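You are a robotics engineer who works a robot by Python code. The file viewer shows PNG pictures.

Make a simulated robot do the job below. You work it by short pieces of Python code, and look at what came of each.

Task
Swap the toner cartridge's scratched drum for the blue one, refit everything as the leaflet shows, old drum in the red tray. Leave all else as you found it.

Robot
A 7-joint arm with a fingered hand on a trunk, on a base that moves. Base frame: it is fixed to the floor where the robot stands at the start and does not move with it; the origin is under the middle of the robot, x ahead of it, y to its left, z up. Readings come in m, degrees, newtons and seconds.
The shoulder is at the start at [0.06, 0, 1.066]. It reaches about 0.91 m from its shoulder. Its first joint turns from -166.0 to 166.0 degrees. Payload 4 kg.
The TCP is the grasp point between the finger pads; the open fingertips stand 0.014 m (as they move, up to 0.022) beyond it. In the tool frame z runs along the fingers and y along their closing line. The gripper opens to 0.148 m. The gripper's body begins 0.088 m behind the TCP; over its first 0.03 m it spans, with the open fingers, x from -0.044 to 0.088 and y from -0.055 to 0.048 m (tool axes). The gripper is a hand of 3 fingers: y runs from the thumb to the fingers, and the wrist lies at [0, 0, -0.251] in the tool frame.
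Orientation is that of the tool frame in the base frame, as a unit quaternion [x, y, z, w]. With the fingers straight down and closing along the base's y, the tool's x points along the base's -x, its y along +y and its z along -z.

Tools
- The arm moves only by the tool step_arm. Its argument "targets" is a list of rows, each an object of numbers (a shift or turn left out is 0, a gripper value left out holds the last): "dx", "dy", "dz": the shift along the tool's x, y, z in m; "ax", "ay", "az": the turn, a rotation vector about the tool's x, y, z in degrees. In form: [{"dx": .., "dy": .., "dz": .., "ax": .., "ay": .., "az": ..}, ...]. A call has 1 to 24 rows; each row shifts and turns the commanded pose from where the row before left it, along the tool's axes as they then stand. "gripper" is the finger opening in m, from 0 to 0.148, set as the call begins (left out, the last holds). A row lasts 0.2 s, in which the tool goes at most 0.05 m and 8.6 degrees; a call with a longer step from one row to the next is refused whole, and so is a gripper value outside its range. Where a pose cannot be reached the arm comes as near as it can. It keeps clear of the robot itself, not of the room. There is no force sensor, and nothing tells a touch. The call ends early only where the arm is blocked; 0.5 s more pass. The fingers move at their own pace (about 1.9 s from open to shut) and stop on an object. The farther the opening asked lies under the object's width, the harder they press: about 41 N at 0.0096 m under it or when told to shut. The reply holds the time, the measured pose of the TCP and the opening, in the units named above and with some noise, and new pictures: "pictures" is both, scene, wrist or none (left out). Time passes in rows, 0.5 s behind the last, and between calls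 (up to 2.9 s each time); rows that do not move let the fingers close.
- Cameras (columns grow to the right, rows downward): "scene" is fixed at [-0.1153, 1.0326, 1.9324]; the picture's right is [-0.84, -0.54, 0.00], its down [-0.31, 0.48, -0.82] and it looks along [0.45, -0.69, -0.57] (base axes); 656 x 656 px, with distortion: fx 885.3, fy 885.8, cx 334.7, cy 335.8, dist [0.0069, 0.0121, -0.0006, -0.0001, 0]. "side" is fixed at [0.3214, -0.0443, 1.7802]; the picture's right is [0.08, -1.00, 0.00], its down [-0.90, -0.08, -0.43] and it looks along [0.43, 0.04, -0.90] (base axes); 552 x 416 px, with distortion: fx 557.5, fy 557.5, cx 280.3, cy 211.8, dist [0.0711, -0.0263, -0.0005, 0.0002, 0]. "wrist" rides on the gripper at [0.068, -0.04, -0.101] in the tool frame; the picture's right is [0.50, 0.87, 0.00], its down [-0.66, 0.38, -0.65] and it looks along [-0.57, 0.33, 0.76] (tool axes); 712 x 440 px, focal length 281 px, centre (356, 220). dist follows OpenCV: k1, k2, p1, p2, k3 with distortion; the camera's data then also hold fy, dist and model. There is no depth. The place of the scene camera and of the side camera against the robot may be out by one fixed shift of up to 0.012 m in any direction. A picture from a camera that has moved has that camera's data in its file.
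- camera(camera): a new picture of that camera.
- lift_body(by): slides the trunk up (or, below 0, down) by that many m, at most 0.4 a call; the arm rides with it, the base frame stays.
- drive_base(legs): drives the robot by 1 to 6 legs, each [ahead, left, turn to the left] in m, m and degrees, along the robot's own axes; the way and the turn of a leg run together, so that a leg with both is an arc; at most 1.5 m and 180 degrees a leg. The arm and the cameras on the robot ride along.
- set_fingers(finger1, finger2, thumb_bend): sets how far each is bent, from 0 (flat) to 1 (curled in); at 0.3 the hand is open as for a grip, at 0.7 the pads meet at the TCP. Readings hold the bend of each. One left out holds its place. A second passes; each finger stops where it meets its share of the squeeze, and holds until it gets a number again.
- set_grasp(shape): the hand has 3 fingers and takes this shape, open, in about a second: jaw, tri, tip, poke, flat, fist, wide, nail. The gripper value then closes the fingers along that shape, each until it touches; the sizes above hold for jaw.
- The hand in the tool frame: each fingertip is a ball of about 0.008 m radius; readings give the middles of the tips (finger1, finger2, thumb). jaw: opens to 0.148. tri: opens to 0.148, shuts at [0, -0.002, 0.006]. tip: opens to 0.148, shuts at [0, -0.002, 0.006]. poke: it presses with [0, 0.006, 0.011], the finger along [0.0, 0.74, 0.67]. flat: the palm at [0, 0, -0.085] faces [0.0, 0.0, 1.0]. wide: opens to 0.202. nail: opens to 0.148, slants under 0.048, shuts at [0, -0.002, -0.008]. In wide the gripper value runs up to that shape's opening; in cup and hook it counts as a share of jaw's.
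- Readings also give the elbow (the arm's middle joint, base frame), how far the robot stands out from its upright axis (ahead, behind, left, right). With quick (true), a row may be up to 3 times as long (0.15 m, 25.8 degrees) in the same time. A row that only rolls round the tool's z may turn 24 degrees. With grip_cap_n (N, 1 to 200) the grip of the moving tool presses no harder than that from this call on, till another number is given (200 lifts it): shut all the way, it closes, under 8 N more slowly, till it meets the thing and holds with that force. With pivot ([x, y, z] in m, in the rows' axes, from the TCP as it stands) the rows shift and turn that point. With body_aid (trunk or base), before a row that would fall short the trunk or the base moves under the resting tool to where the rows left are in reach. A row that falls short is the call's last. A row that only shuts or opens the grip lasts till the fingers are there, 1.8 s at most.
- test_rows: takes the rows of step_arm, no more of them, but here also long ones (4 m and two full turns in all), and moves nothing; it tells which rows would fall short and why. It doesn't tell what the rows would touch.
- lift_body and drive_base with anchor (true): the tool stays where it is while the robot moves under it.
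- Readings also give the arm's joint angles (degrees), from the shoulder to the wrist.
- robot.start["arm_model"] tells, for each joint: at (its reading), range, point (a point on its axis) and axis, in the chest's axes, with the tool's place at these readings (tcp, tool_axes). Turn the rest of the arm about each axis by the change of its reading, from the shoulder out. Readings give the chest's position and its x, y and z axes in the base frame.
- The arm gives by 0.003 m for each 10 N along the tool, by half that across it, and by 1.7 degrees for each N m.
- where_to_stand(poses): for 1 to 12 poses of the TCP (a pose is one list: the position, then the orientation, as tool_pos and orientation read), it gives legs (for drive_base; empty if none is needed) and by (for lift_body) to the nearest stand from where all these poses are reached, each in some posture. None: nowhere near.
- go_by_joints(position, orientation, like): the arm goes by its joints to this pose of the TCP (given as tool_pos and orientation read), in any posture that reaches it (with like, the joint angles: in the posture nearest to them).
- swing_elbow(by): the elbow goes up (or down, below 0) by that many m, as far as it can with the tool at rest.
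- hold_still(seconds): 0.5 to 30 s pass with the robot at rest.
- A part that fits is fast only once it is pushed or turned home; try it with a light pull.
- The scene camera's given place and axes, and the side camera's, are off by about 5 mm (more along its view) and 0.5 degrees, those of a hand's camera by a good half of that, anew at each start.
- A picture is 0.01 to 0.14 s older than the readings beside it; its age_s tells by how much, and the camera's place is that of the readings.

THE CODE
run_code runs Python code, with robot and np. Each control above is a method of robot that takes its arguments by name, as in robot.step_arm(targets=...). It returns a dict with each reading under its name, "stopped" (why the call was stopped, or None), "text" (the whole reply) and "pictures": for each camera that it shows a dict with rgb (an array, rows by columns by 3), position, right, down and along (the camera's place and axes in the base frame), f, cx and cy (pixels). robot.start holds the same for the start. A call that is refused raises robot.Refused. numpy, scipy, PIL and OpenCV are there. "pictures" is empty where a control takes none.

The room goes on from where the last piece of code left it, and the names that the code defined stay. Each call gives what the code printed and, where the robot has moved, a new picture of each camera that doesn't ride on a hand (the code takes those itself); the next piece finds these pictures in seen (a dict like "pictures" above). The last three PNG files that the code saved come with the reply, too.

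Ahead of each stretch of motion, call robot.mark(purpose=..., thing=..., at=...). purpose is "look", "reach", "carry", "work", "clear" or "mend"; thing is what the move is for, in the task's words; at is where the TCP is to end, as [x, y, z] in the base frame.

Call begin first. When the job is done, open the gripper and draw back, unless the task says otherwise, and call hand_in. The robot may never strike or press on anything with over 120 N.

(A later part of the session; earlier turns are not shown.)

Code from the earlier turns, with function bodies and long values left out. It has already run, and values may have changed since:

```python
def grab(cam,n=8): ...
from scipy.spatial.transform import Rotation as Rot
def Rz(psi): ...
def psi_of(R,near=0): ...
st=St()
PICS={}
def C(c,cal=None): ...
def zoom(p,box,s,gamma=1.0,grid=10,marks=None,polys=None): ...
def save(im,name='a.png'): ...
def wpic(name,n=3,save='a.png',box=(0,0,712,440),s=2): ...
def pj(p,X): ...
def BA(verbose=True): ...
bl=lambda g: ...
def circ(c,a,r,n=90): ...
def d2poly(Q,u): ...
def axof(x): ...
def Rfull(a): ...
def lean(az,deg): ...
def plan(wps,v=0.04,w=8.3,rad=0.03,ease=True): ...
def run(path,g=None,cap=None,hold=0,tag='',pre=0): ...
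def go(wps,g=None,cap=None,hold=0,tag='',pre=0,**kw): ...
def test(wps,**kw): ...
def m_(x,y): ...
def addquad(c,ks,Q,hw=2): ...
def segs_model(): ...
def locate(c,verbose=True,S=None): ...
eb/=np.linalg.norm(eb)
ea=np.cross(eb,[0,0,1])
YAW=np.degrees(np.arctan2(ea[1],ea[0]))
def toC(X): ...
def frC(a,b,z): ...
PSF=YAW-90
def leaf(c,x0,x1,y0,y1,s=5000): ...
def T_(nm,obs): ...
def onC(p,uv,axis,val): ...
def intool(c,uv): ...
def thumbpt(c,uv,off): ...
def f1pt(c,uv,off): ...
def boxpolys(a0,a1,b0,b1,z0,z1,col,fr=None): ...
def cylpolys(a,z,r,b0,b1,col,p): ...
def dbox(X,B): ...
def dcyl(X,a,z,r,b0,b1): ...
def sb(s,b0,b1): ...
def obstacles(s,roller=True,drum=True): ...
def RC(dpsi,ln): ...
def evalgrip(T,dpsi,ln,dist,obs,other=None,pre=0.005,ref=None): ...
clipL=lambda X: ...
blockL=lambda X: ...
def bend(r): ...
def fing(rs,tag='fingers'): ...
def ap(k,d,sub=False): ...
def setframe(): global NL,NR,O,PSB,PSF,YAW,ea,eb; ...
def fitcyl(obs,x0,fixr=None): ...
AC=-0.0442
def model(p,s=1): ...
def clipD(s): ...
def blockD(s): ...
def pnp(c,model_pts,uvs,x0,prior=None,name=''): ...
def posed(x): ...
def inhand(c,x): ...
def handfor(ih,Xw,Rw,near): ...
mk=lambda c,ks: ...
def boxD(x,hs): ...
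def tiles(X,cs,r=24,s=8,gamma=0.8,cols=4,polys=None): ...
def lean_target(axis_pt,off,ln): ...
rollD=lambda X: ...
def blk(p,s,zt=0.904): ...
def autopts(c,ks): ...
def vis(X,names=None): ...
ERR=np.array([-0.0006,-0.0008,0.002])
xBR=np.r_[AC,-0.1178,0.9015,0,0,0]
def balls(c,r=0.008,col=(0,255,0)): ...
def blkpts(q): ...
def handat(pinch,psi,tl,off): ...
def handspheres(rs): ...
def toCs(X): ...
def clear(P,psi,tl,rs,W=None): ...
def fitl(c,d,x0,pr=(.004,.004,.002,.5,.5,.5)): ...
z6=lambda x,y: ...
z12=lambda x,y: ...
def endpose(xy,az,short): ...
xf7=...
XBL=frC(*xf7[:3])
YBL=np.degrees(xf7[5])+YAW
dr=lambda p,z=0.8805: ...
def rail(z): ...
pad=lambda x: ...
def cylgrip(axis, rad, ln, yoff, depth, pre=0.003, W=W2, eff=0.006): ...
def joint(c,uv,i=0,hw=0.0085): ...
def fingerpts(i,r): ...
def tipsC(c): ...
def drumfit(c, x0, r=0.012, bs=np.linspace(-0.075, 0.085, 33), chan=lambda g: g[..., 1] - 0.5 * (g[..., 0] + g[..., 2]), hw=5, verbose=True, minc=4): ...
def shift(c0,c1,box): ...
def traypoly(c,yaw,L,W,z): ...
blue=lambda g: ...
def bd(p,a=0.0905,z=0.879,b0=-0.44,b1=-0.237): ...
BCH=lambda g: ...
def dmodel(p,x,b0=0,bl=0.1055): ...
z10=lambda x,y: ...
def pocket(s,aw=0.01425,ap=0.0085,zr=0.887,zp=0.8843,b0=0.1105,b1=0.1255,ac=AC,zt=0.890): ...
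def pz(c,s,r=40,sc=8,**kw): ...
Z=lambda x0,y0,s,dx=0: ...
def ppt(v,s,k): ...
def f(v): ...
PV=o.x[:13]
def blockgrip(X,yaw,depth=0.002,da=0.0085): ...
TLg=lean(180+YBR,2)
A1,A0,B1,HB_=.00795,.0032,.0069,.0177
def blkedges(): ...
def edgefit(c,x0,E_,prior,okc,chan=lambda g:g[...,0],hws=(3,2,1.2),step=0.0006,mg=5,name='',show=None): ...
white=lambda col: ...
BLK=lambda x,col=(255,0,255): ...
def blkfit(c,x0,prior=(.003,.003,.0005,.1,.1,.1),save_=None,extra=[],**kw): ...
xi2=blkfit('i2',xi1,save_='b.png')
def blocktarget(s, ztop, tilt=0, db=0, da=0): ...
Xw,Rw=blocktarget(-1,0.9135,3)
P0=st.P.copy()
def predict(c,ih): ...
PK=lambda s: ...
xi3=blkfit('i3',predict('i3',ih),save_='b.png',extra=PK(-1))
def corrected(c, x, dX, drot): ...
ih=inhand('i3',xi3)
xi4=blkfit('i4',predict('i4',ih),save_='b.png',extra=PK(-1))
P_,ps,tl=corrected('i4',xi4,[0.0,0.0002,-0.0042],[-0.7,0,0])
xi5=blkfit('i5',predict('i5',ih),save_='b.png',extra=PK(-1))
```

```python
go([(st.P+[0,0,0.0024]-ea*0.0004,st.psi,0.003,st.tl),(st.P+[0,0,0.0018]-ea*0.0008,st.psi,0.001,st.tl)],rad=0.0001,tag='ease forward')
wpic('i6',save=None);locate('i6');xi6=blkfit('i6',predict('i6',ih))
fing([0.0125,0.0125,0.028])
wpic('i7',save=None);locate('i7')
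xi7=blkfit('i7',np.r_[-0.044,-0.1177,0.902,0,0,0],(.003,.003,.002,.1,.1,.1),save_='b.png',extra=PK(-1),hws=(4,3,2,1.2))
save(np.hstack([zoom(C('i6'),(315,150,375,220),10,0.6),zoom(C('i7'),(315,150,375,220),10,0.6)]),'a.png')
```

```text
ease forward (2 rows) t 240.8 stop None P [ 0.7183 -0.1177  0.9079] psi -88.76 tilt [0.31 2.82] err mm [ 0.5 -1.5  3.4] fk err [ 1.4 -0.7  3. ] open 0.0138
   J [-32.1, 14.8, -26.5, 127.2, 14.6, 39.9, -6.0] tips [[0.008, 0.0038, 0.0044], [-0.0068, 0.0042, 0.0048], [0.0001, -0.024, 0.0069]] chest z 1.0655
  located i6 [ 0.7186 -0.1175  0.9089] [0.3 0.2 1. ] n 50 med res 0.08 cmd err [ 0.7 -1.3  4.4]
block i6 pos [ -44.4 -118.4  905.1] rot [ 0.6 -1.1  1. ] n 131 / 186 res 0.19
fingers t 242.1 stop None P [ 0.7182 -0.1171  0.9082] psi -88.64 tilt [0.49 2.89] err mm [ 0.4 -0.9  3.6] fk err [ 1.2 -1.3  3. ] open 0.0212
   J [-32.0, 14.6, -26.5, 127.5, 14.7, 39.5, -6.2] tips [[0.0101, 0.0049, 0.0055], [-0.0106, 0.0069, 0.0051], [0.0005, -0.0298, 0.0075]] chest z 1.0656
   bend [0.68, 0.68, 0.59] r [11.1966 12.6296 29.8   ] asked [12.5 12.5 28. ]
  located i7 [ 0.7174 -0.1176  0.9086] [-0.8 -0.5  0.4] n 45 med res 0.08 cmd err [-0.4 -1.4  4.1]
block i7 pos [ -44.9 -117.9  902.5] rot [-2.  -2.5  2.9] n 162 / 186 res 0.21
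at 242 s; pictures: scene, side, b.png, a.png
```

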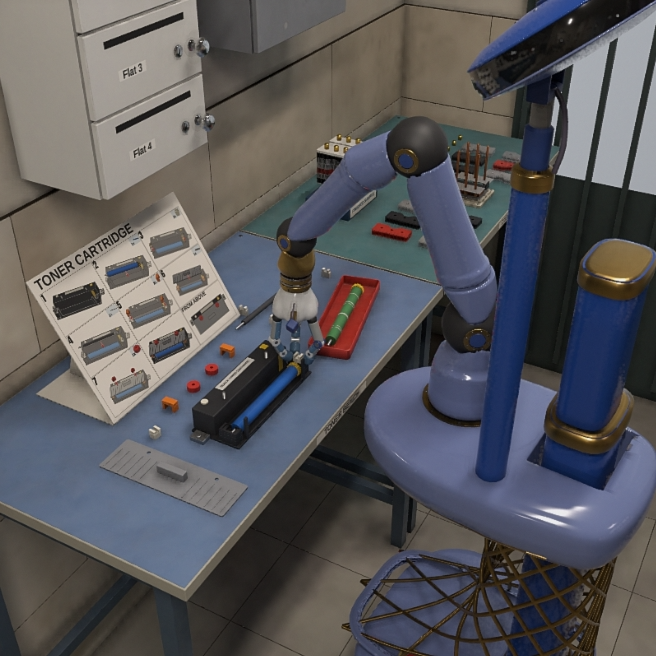

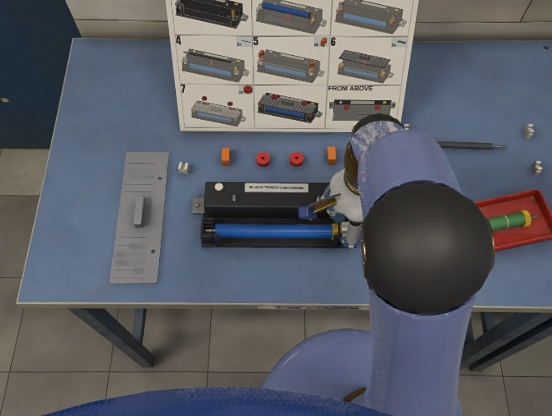

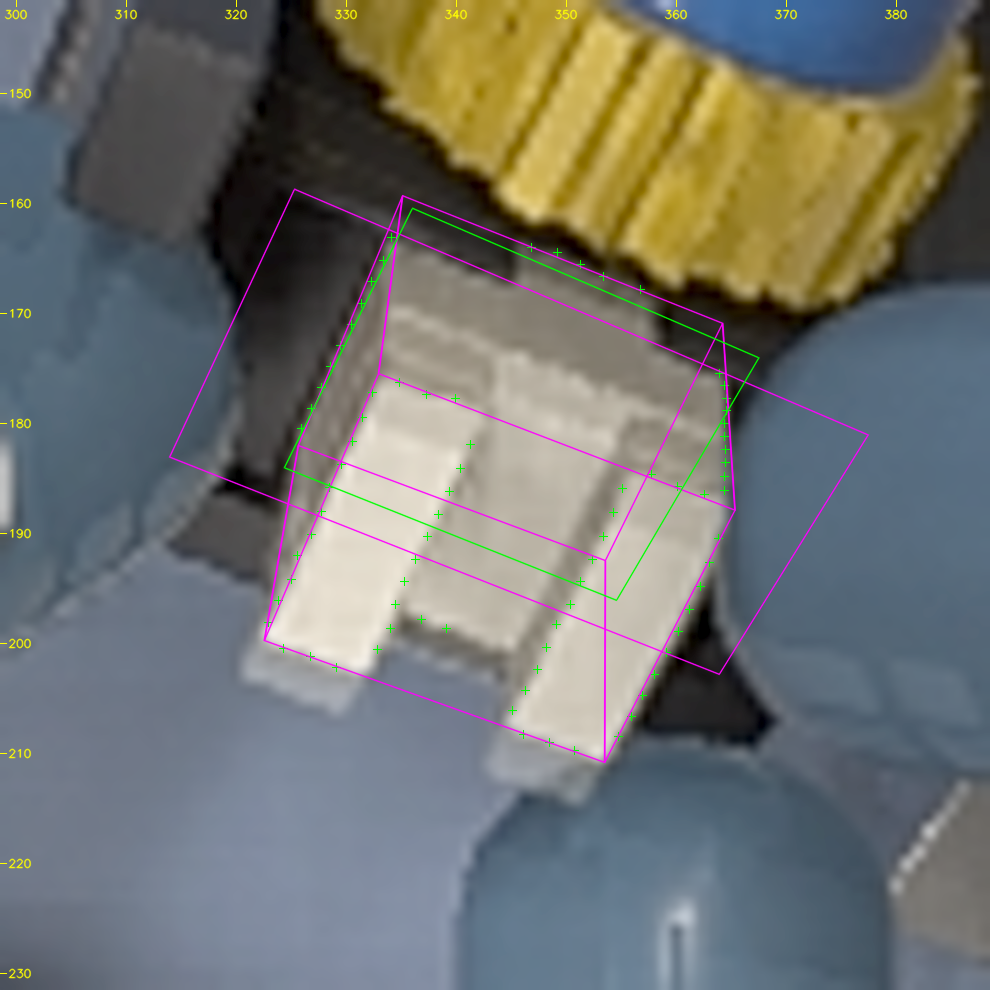

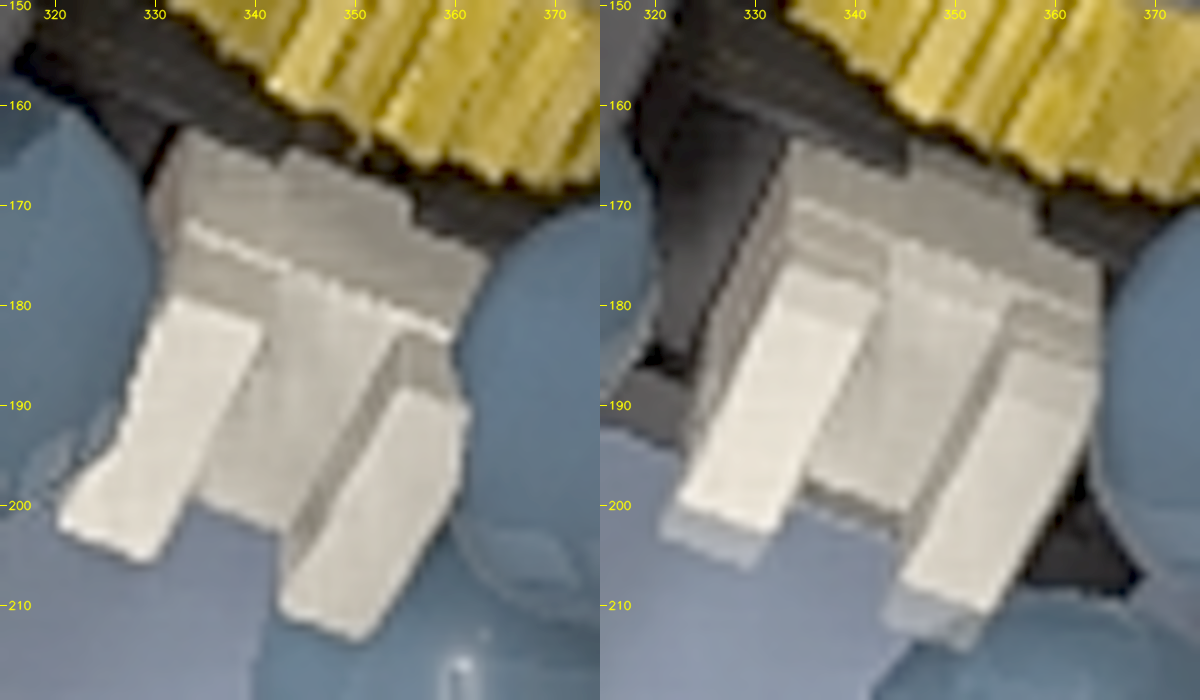

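```python
wpic('i8',save=None);locate('i8')
xi8=blkfit('i8',np.r_[-0.044,-0.1177,0.902,0,0,0],(.003,.003,.002,.1,.1,.1),save_='b.png',extra=PK(-1),hws=(4,3,2,1.2))
xr=np.r_[-0.0444,-0.1177,0.902,0,0,0]
save(np.hstack([zoom(C('b1'),(315,150,375,220),10,0.6,polys=BLK(xr)),zoom(C('i8'),(315,150,375,220),10,0.6,polys=BLK(xr))]),'a.png')
```

```text
located i8 [ 0.7174 -0.1176  0.9086] [-0.8 -0.5  0.4] n 45 med res 0.02 cmd err [-0.4 -1.4  4.1]
block i8 pos [ -44.8 -118.1  902.2] rot [-2.1 -2.5  3. ] n 162 / 186 res 0.2
at 242 s; pictures: b.png, a.png
```

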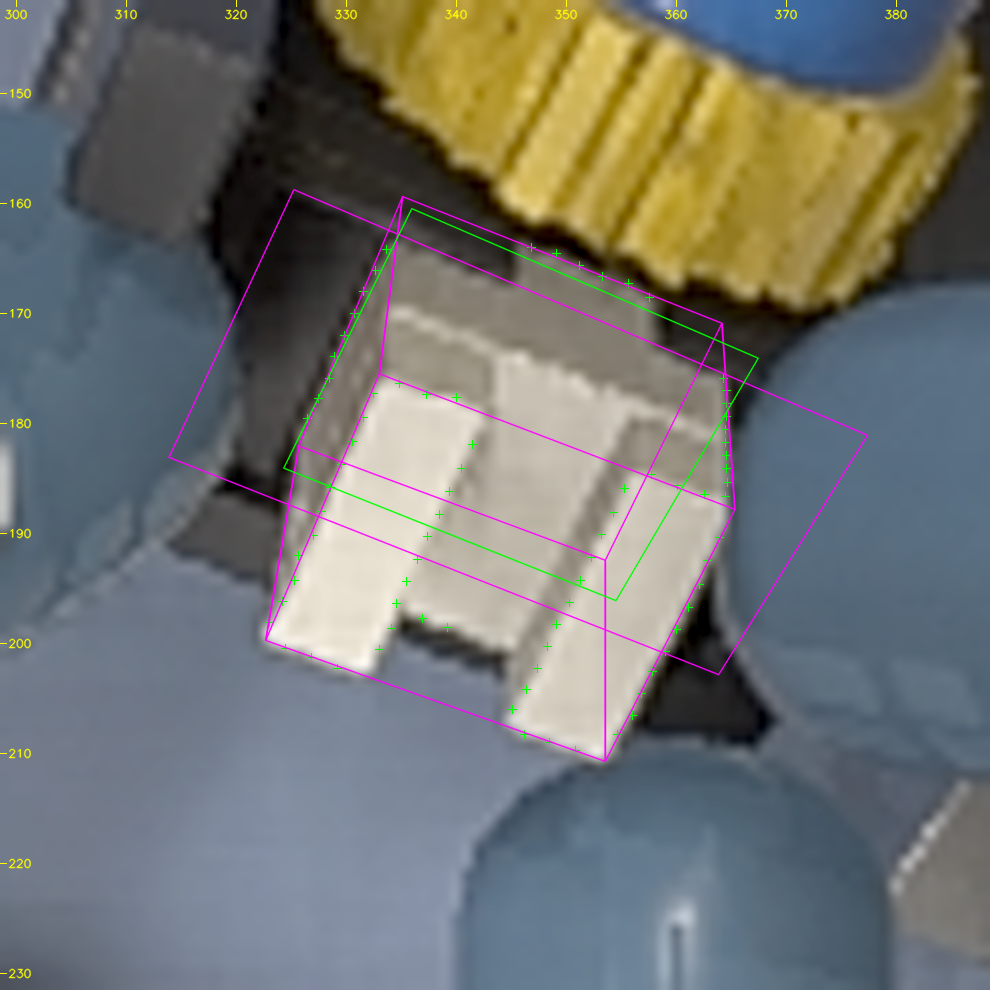

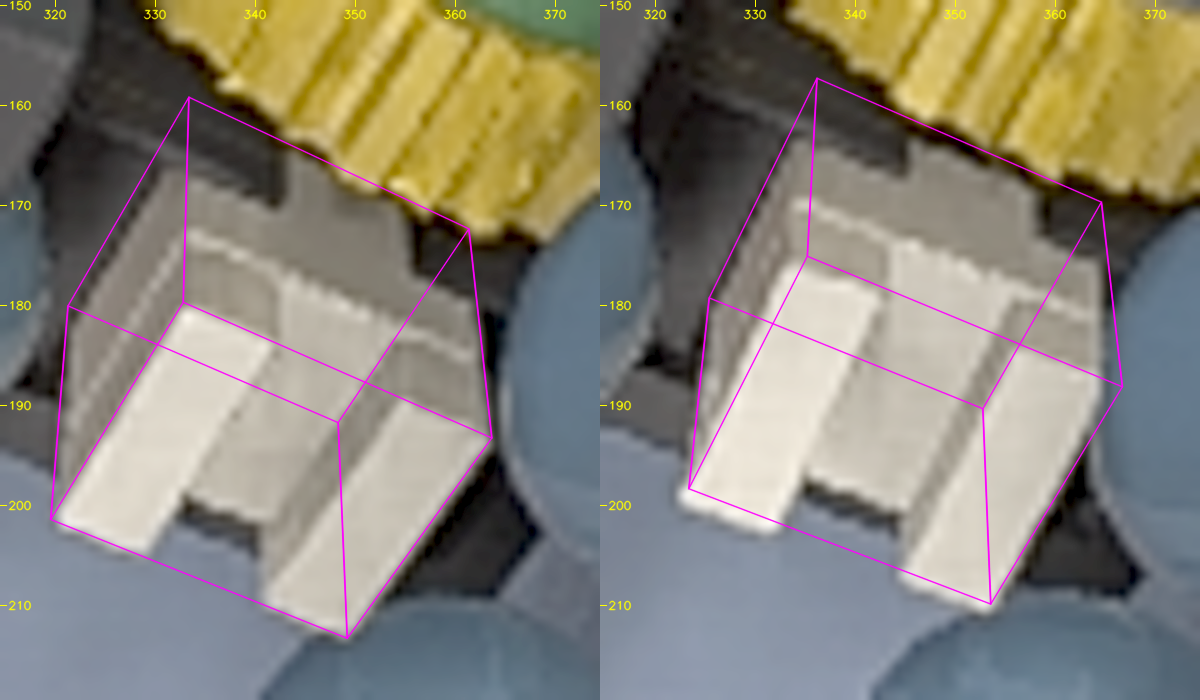

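```python
PRS=frC(-0.0443,-0.1177,0.9165)
robot.mark(purpose='work',thing='right bearing block',at=PRS.tolist())
E=np.array([0.0005,-0.0012,0.003])
go([(st.P+[0,0,0.016],st.psi,0.008,st.tl)],tag='up')
go([(PRS+[0,0,0.007]-E,PSF,0.003)],g=0.0,cap=8,hold=1,tag='bunch')
wpic('i9',save=None);locate('i9')
save(zoom(C('i9'),(290,120,420,250),7,0.6,polys=BLK(xr)),'a.png')
PICS['S16']=grab('scene',12);save(np.hstack([zoom(C('S7'),(280,340,315,375),18,0.8,polys=BLK(xr)),zoom(C('S16'),(280,340,315,375),18,0.8,polys=BLK(xr))]),'b.png')
```

```text
up (2 rows) t 243.1 stop None P [ 0.7184 -0.1173  0.9233] psi -88.84 tilt [0.32 2.75] err mm [ 0.6 -1.1  2.8] fk err [ 1.4 -0.7  3.5] open 0.0233
   J [-32.9, 12.6, -27.1, 126.5, 12.6, 42.2, -4.1] tips [[0.0123, 0.0067, 0.0058], [-0.0106, 0.0069, 0.0051], [-0.0002, -0.0296, 0.0059]] chest z 1.0656
bunch (6 rows) t 244.8 stop None P [ 0.7091 -0.1165  0.9236] psi -85.21 tilt [-0.08 -0.11] err mm [ 0.9 -2.   3.1] fk err [ 1.3 -0.3  2.3] open 0.0002
   J [-35.5, 11.8, -27.0, 127.5, 8.0, 42.3, -1.5] tips [[0.0055, 0.0033, 0.0083], [-0.006, 0.0037, 0.0076], [0.0005, -0.0095, 0.0075]] chest z 1.0656
  located i9 [ 0.7087 -0.1151  0.9232] [-0.4  1.4 -0.4] n 63 med res 0.1 cmd err [ 0.5 -0.6  2.7]
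at 245 s; pictures: scene, side, a.png, b.png
```

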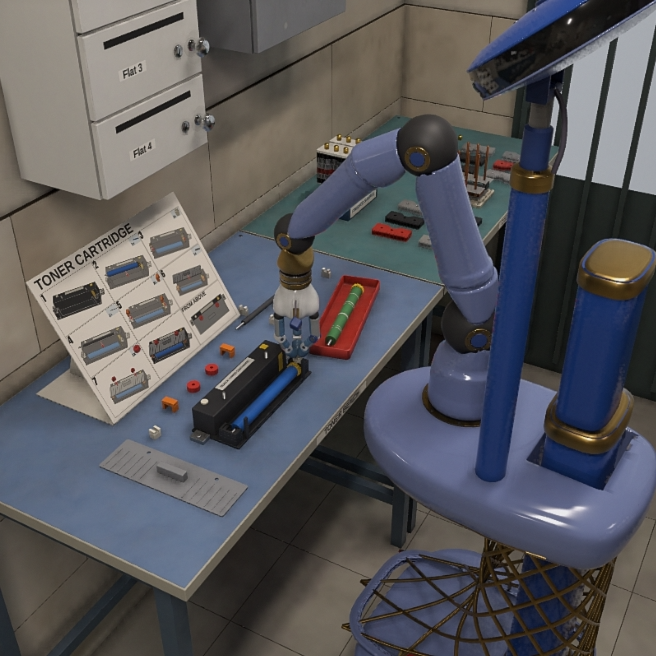

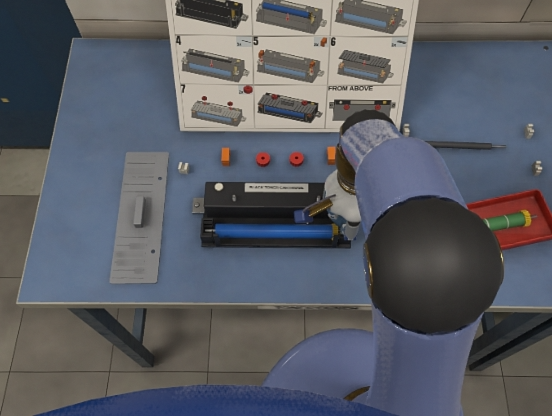

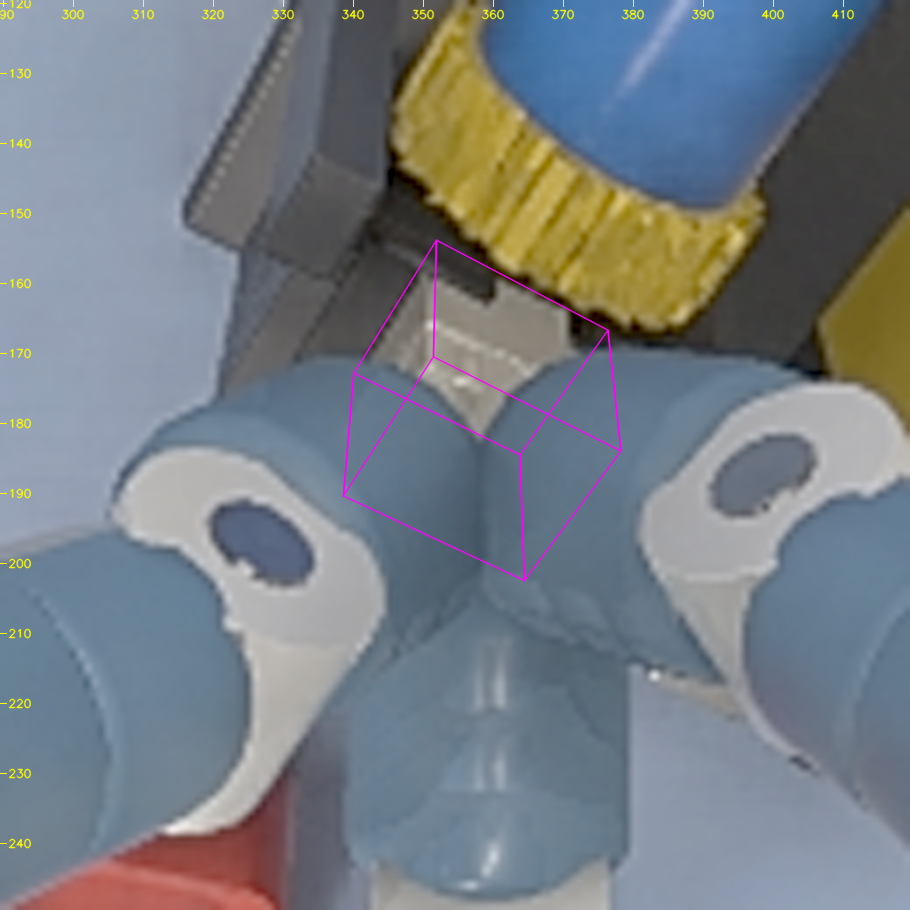

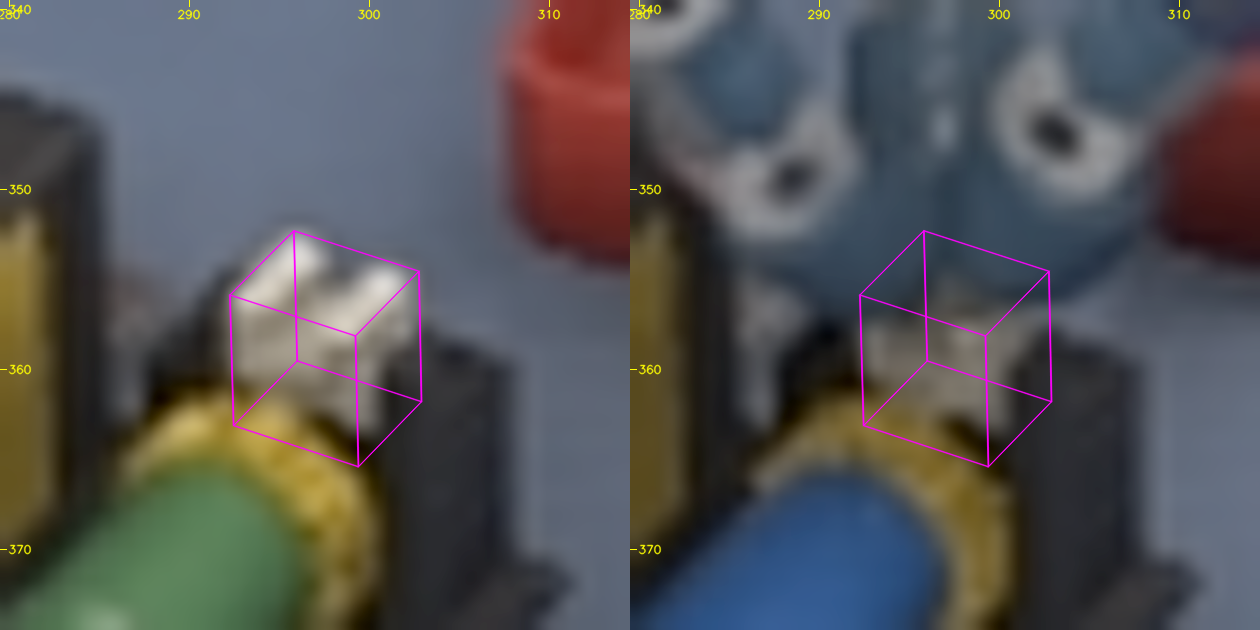

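```python
go([(st.P+[0,0,-0.0085],PSF,0.003)],tag='press')
wpic('i10',save=None);locate('i10')
save(np.hstack([zoom(C('i9'),(335,145,385,195),12,0.6,polys=BLK(xr)),zoom(C('i10'),(335,150,385,200),12,0.6,polys=BLK(xr)),]),'a.png')
```

```text
press (4 rows) t 246.0 stop None P [ 0.7097 -0.1157  0.9184] psi -85.17 tilt [ 0.16 -0.05] err mm [ 1.5 -1.1  6.4] fk err [ 2.1 -0.   5.6] open 0.0002
   J [-35.2, 12.5, -26.7, 127.8, 8.5, 41.2, -2.1] tips [[0.0055, 0.0023, 0.0069], [-0.0055, 0.0018, 0.007], [-0.0002, -0.0073, 0.0055]] chest z 1.0657
  located i10 [ 0.7092 -0.115   0.9183] [-0.5  0.6 -0.1] n 60 med res 0.09 cmd err [ 1.  -0.5  6.3]
at 246 s; pictures: scene, side, a.png
```

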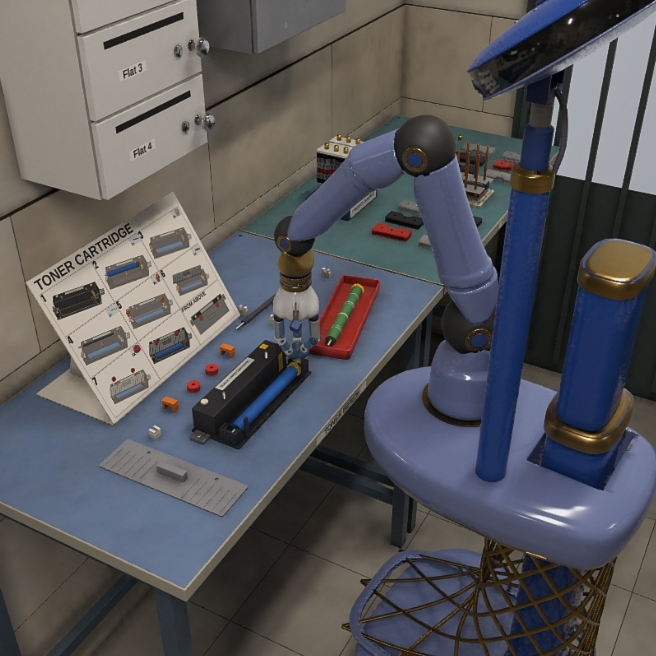

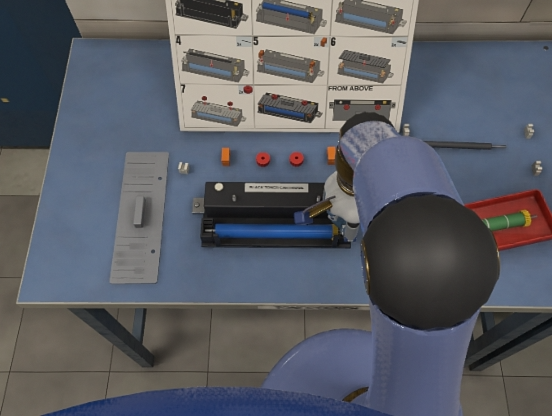

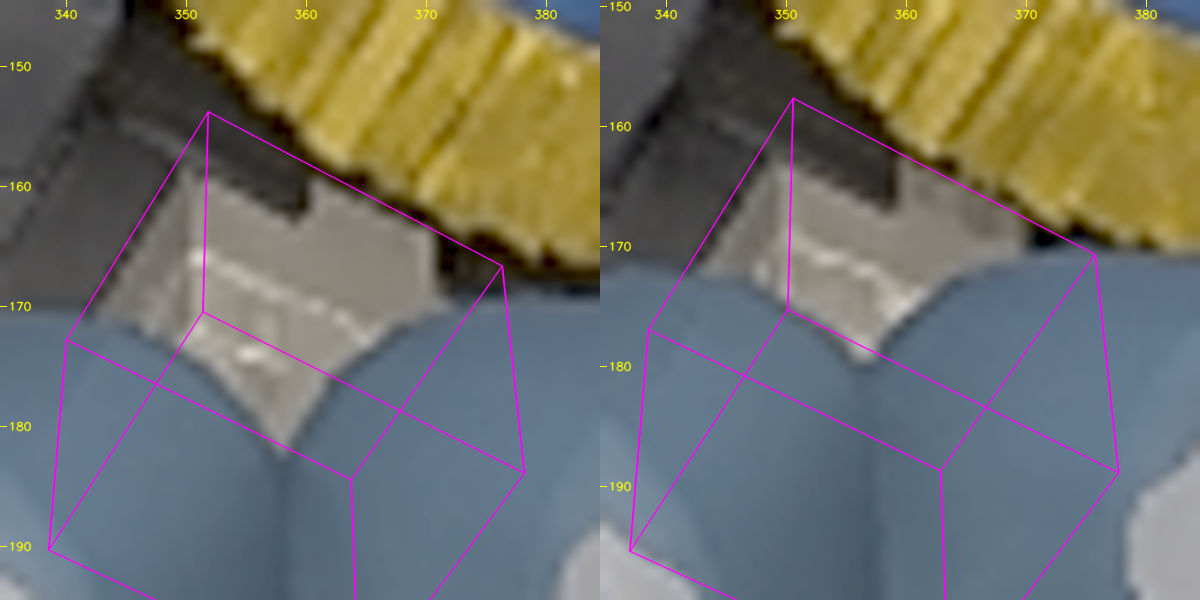

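```python
go([(st.P+[0,0,-0.0035],PSF,0.002)],tag='press more')
wpic('i11',save=None);locate('i11')
robot.mark(purpose='clear',thing='right bearing block',at=(st.P+[0,0,0.04]).tolist())
go([(st.P+[0,0,0.03],PSF,0.015)],g=0.024,tag='up')
wpic('i12',save=None);locate('i12')
xi12=blkfit('i12',xr,(.003,.003,.002,.1,.1,.1))
def bz(c,x,r=28,s=11):
    u=pj(C(c),posed(x)(0,0,-0.005))[0].astype(int);return zoom(C(c),(u[0]-r,u[1]-r,u[0]+r,u[1]+r),s,0.6,polys=BLK(x))
save(np.hstack([bz('i11',xr),bz('i12',xr)]),'a.png');save(np.hstack([bz('b0',xr),bz('r3',xr)]),'b.png')
```

```text
press more (2 rows) t 246.5 stop None P [ 0.7099 -0.1156  0.917 ] psi -85.08 tilt [0.29 0.06] err mm [ 1.7 -1.   8.5] fk err [ 2.9 -0.1  8.5] open 0.0002
   J [-35.1, 12.6, -26.7, 127.8, 8.7, 41.0, -2.3] tips [[0.0055, 0.0023, 0.0069], [-0.0055, 0.0018, 0.007], [-0.0002, -0.0073, 0.0055]] chest z 1.0667
  located i11 [ 0.7098 -0.1151  0.9179] [-0.2  0.5  0.9] n 59 med res 0.11 cmd err [ 1.6 -0.6  9.4]
up (2 rows) t 247.4 stop None P [ 0.7085 -0.1164  0.9416] psi -85.21 tilt [-0.03 -0.07] err mm [ 0.3 -1.9  3.1] fk err [ 1.3 -0.9  3.1] open 0.0239
   J [-35.9, 9.3, -27.2, 126.3, 6.0, 45.6, 0.2] tips [[0.0169, 0.0097, 0.0062], [-0.0166, 0.01, 0.0056], [0.0003, -0.0198, 0.0062]] chest z 1.0663
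  located i12 [ 0.7086 -0.1155  0.9421] [0.1 0.9 0.6] n 56 med res 0.05 cmd err [ 0.4 -0.9  3.6]
block i12 pos [ -44.1 -118.3  901.1] rot [-0.6 -1.5  3.2] n 159 / 186 res 0.18
at 247 s; pictures: scene, side, a.png, b.png
```

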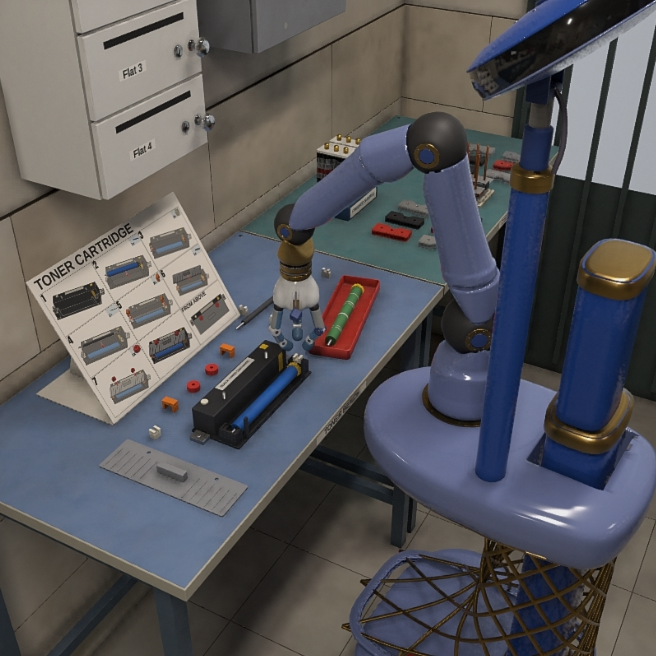

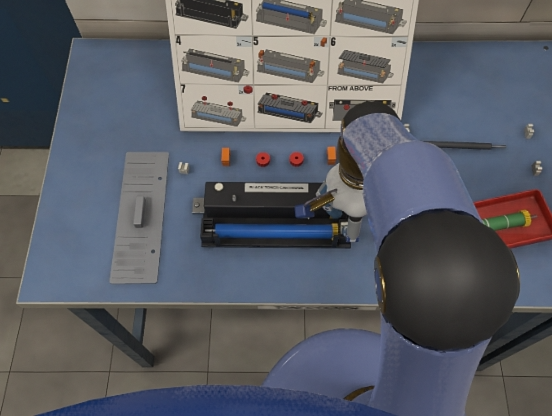

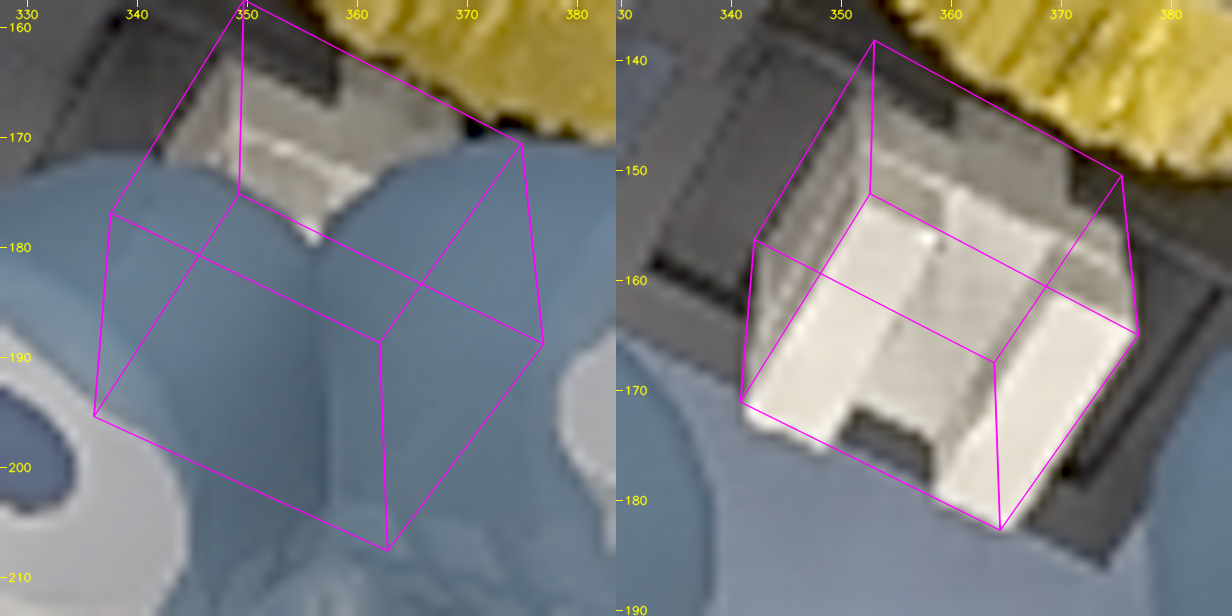

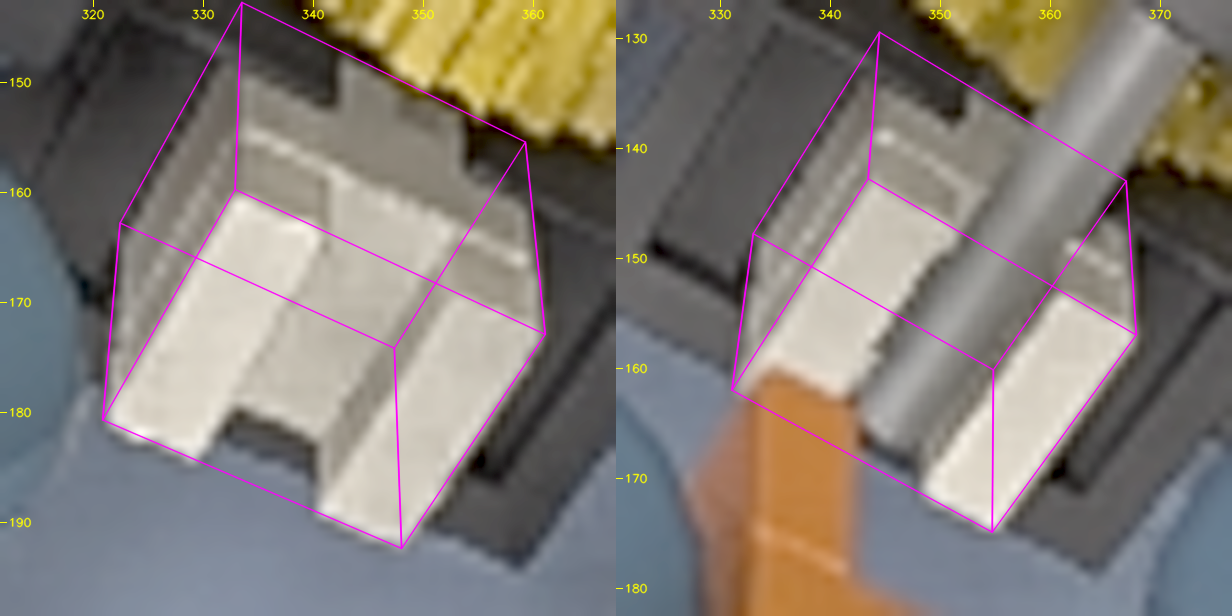

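```python
GB=blockgrip(np.r_[XBL[:2],0.8777],YBL,depth=0.0015);TLg=lean(180+YBL,2)
robot.mark(purpose='reach',thing='left bearing block',at=GB.tolist())
go([(st.P+[0.008,0.02,0.018],PSF+5,0.03),(GB+[-0.008,-0.02,0.072],YBL-90-4,0.048,TLg),(GB+[0,0,0.019]-E,YBL-90,0.022,TLg)],cap=8,tag='over left block')
fing([0.0125,0.0125,0.027])
wpic('j0');locate('j0')
xj0=blkfit('j0',np.r_[xf7[:2],0.8777,0,0,xf7[5]],(.003,.003,.0003,.01,.01,.1),save_='b.png',hws=(4,3,2,1.2))
```

```text
over left block (13 rows) t 250.4 stop None P [0.8175 0.1911 0.901 ] psi -4.52 tilt [-0.03  2.09] err mm [ 0.6 -1.5  2.8] fk err [ 1.  -1.1  2.5] open 0.0244
   J [-41.1, 46.6, -3.6, 71.5, 4.9, 60.8, -49.0] tips [[0.0169, 0.0099, 0.0053], [-0.0173, 0.0094, 0.0058], [0.0003, -0.0198, 0.0062]] chest z 1.0666
fingers t 251.2 stop None P [0.8175 0.1911 0.9013] psi -4.55 tilt [-0.01  2.1 ] err mm [ 0.6 -1.5  3.1] fk err [ 1.1 -1.1  3.4] open 0.0223
   J [-41.1, 46.5, -3.6, 71.6, 4.9, 60.7, -49.0] tips [[0.012, 0.0062, 0.0066], [-0.0114, 0.007, 0.0059], [0.0001, -0.0284, 0.0063]] chest z 1.0666
   bend [0.67, 0.67, 0.59] r [13.492  13.3724 28.4   ] asked [12.5 12.5 27. ]
numpy/_core/fromnumeric.py:3860: RuntimeWarning: Mean of empty slice.
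  return _methods._mean(a, axis=axis, dtype=dtype,
numpy/_core/_methods.py:144: RuntimeWarning: invalid value encountered in scalar divide
  ret = ret.dtype.type(ret / rcount)
  located j0 [0.8175 0.1911 0.9013] [0. 0. 0.] n 0 med res nan cmd err [ 0.6 -1.5  3.1]
block j0 pos [ 87.3 172.9 875.1] rot [-0.8 -0.3 81. ] n 164 / 186 res 0.18
at 251 s; pictures: scene, side, a.png, b.png
```

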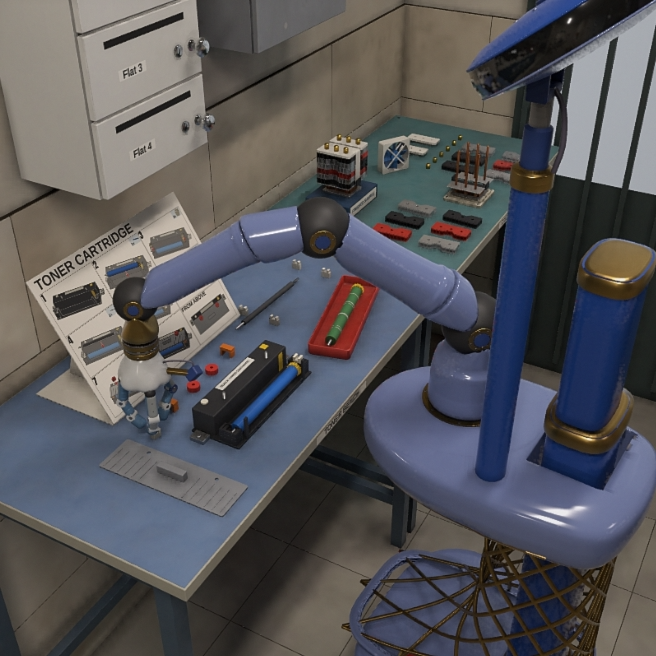

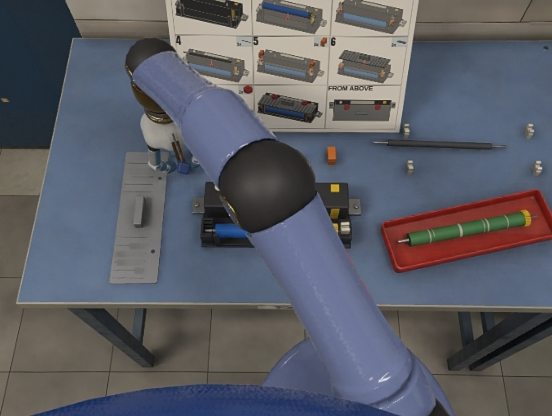

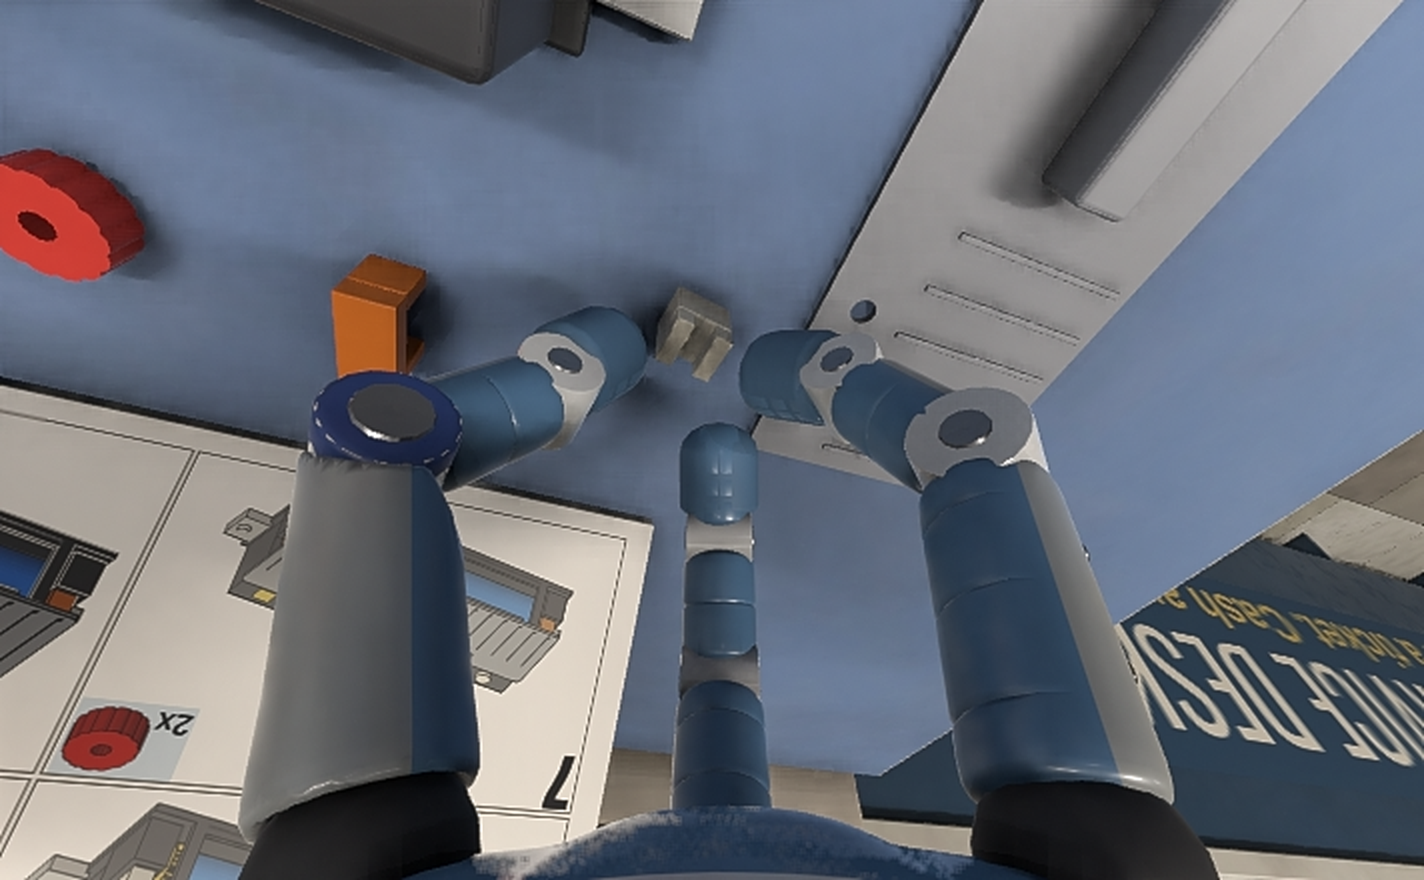

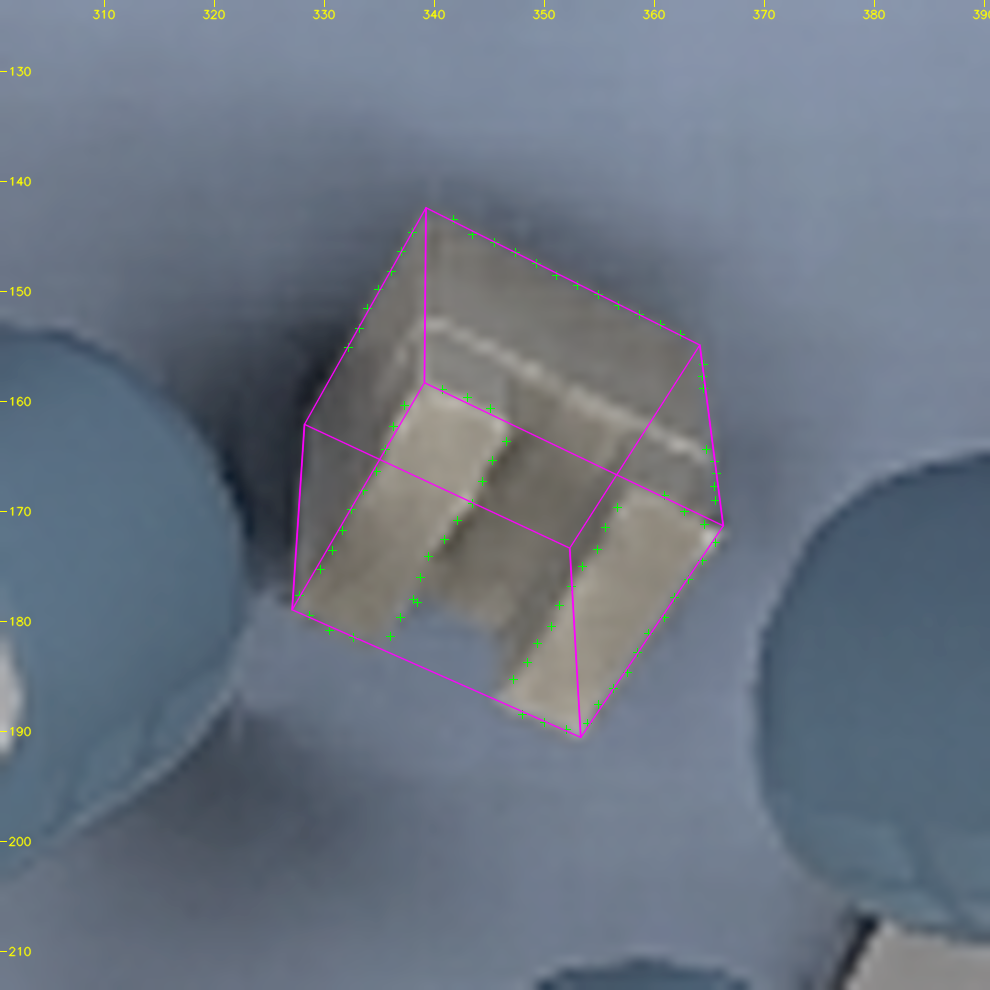

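```python
def slide(c,x,z):
    o=toC(C(c)['position']);y=x.copy();y[:3]=o+(x[:3]-o)*(z-o[2])/(x[2]-o[2]);return y
xj0=slide('j0',xj0,0.8777);print(xj0[:3])
yw=np.degrees(xj0[5])+YAW;GB=blockgrip(frC(*xj0[:3]),yw,depth=0.0018,da=0.009);Ei=PICS['j0']['P']-st.P
go([(GB-Ei,yw-90,0.01,TLg)],tag='down on block')
fing([0.004,0.004,0.0195])
wpic('j1',save=None);xj1=blkfit('j1',xj0,save_='b.png');xj1s=slide('j1',xj1,0.8777);print(inhand('j1',xj1)[0]*1000,inhand('j1',xj1s)[0]*1000)
```

```text
[0.0857 0.1724 0.8777]
down on block (2 rows) t 252.0 stop None P [0.8158 0.1937 0.8818] psi -4.57 tilt [0.06 2.15] err mm [ 0.4 -0.5  2.9] fk err [ 0.7 -0.5  3.2] open 0.0217
   J [-41.3, 48.0, -3.4, 72.5, 4.9, 58.3, -48.8] tips [[0.012, 0.0062, 0.0066], [-0.0114, 0.007, 0.0059], [0.0001, -0.0284, 0.0063]] chest z 1.0666
fingers t 253.1 stop None P [0.8158 0.1936 0.8822] psi -4.57 tilt [0.08 2.15] err mm [ 0.3 -0.6  3.4] fk err [ 0.7 -0.5  3.2] open 0.0139
   J [-41.3, 48.0, -3.4, 72.5, 4.9, 58.3, -48.8] tips [[0.0075, 0.0054, 0.0063], [-0.0077, 0.0047, 0.0064], [0.0004, -0.022, 0.0072]] chest z 1.0666
   bend [0.69, 0.69, 0.63] r [ 9.195   9.0182 22.    ] asked [ 4.   4.  19.5]
block j1 pos [ 88.  174.5 875.5] rot [ 0.1 -1.2 78.6] n 101 / 186 res 0.17
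[-2.2389 -7.6602  6.4914] [-0.6983 -8.3829  4.2222]
at 253 s; pictures: scene, side, b.png
```

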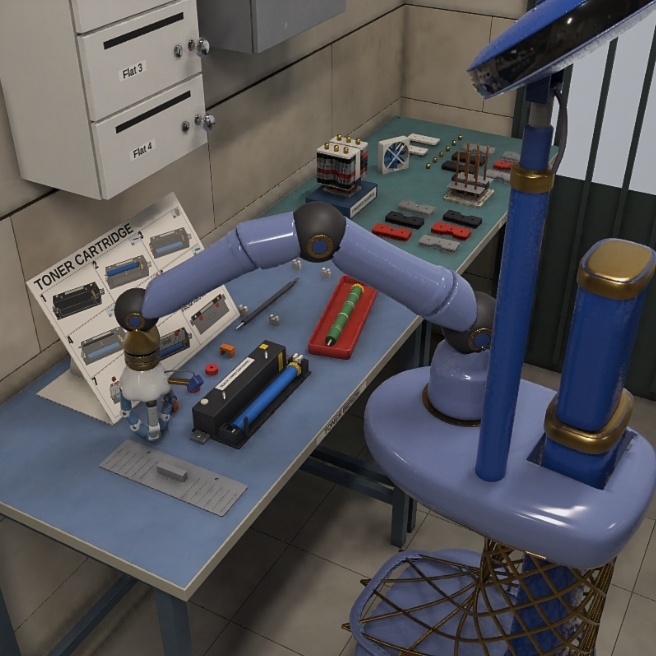

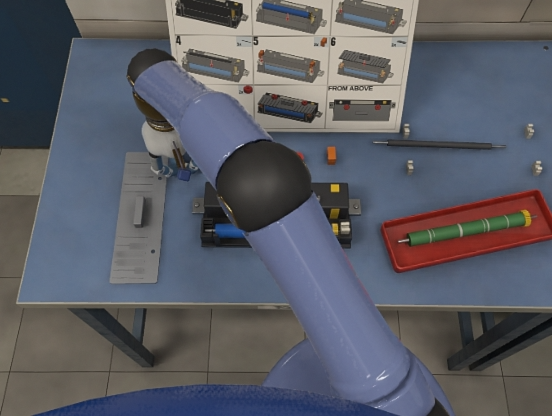

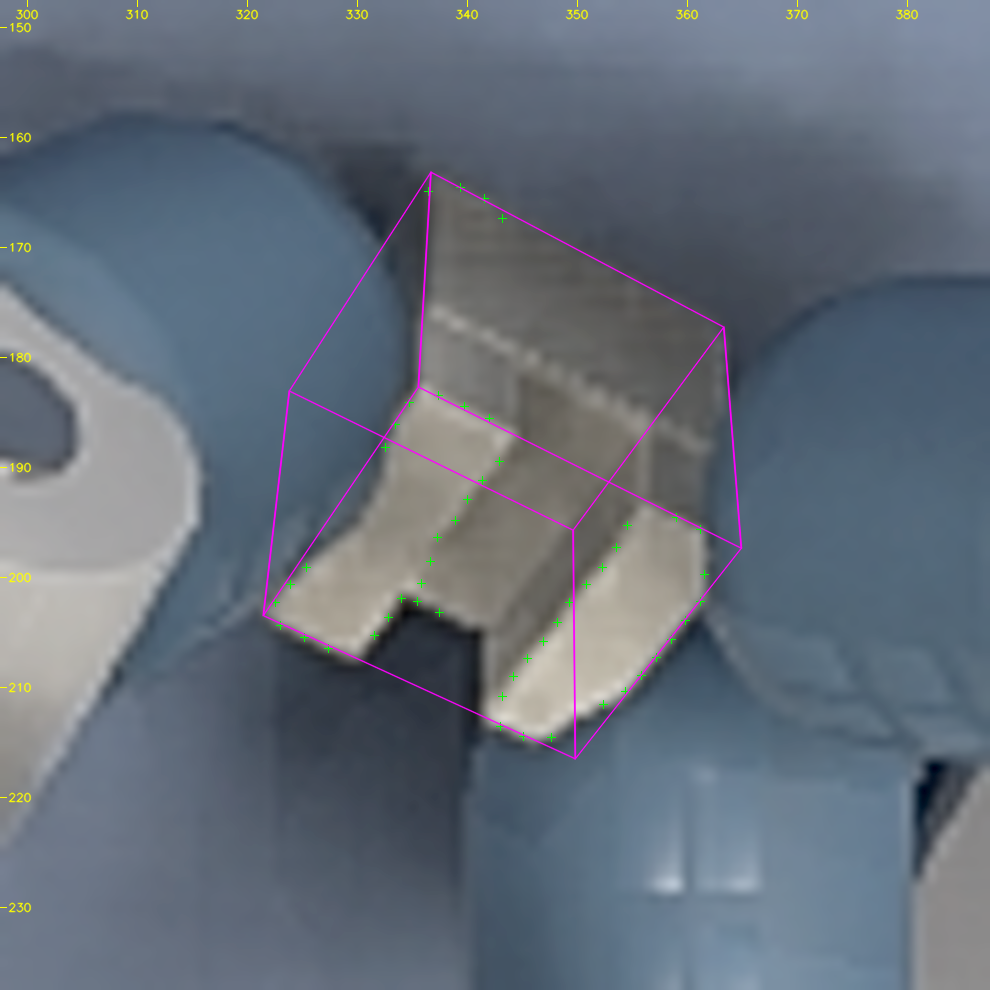

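```python
robot.mark(purpose='carry',thing='left bearing block',at=frC(PV[0]+0.009,0.1177,0.9085).tolist())
go([(st.P+[-0.002,0,0.012],st.psi-4,0.004,TLg)],tag='lift')
wpic('j2',save=None);ih=inhand('j1',xj1s)
xj2=blkfit('j2',predict('j2',ih),save_='b.png');print(inhand('j2',xj2)[0]*1000, np.degrees(Rot.from_matrix(ih[1].T@inhand('j2',xj2)[1]).as_rotvec()).round(1))
save(np.hstack([zoom(C('j1'),(312,155,377,225),10,0.6),zoom(C('j2'),(312,155,377,225),10,0.6)]),'a.png')
```

```text
lift (5 rows) t 254.6 stop None P [0.8131 0.1936 0.8937] psi -8.15 tilt [0.26 2.05] err mm [-0.3 -0.6  2.9] fk err [ 1.  -1.1  2.8] open 0.0136
   J [-41.9, 46.7, -4.2, 72.8, 5.3, 59.2, -45.3] tips [[0.0075, 0.0054, 0.0063], [-0.0077, 0.0047, 0.0064], [0.0004, -0.022, 0.0072]] chest z 1.0666
block j2 pos [ 84.6 174.4 887.3] rot [ 1.7 -1.5 74.7] n 96 / 186 res 0.14
[-1.9702 -7.974   6.1508] [ 1.  -1.3 -0.3]
at 255 s; pictures: scene, side, b.png, a.png
```

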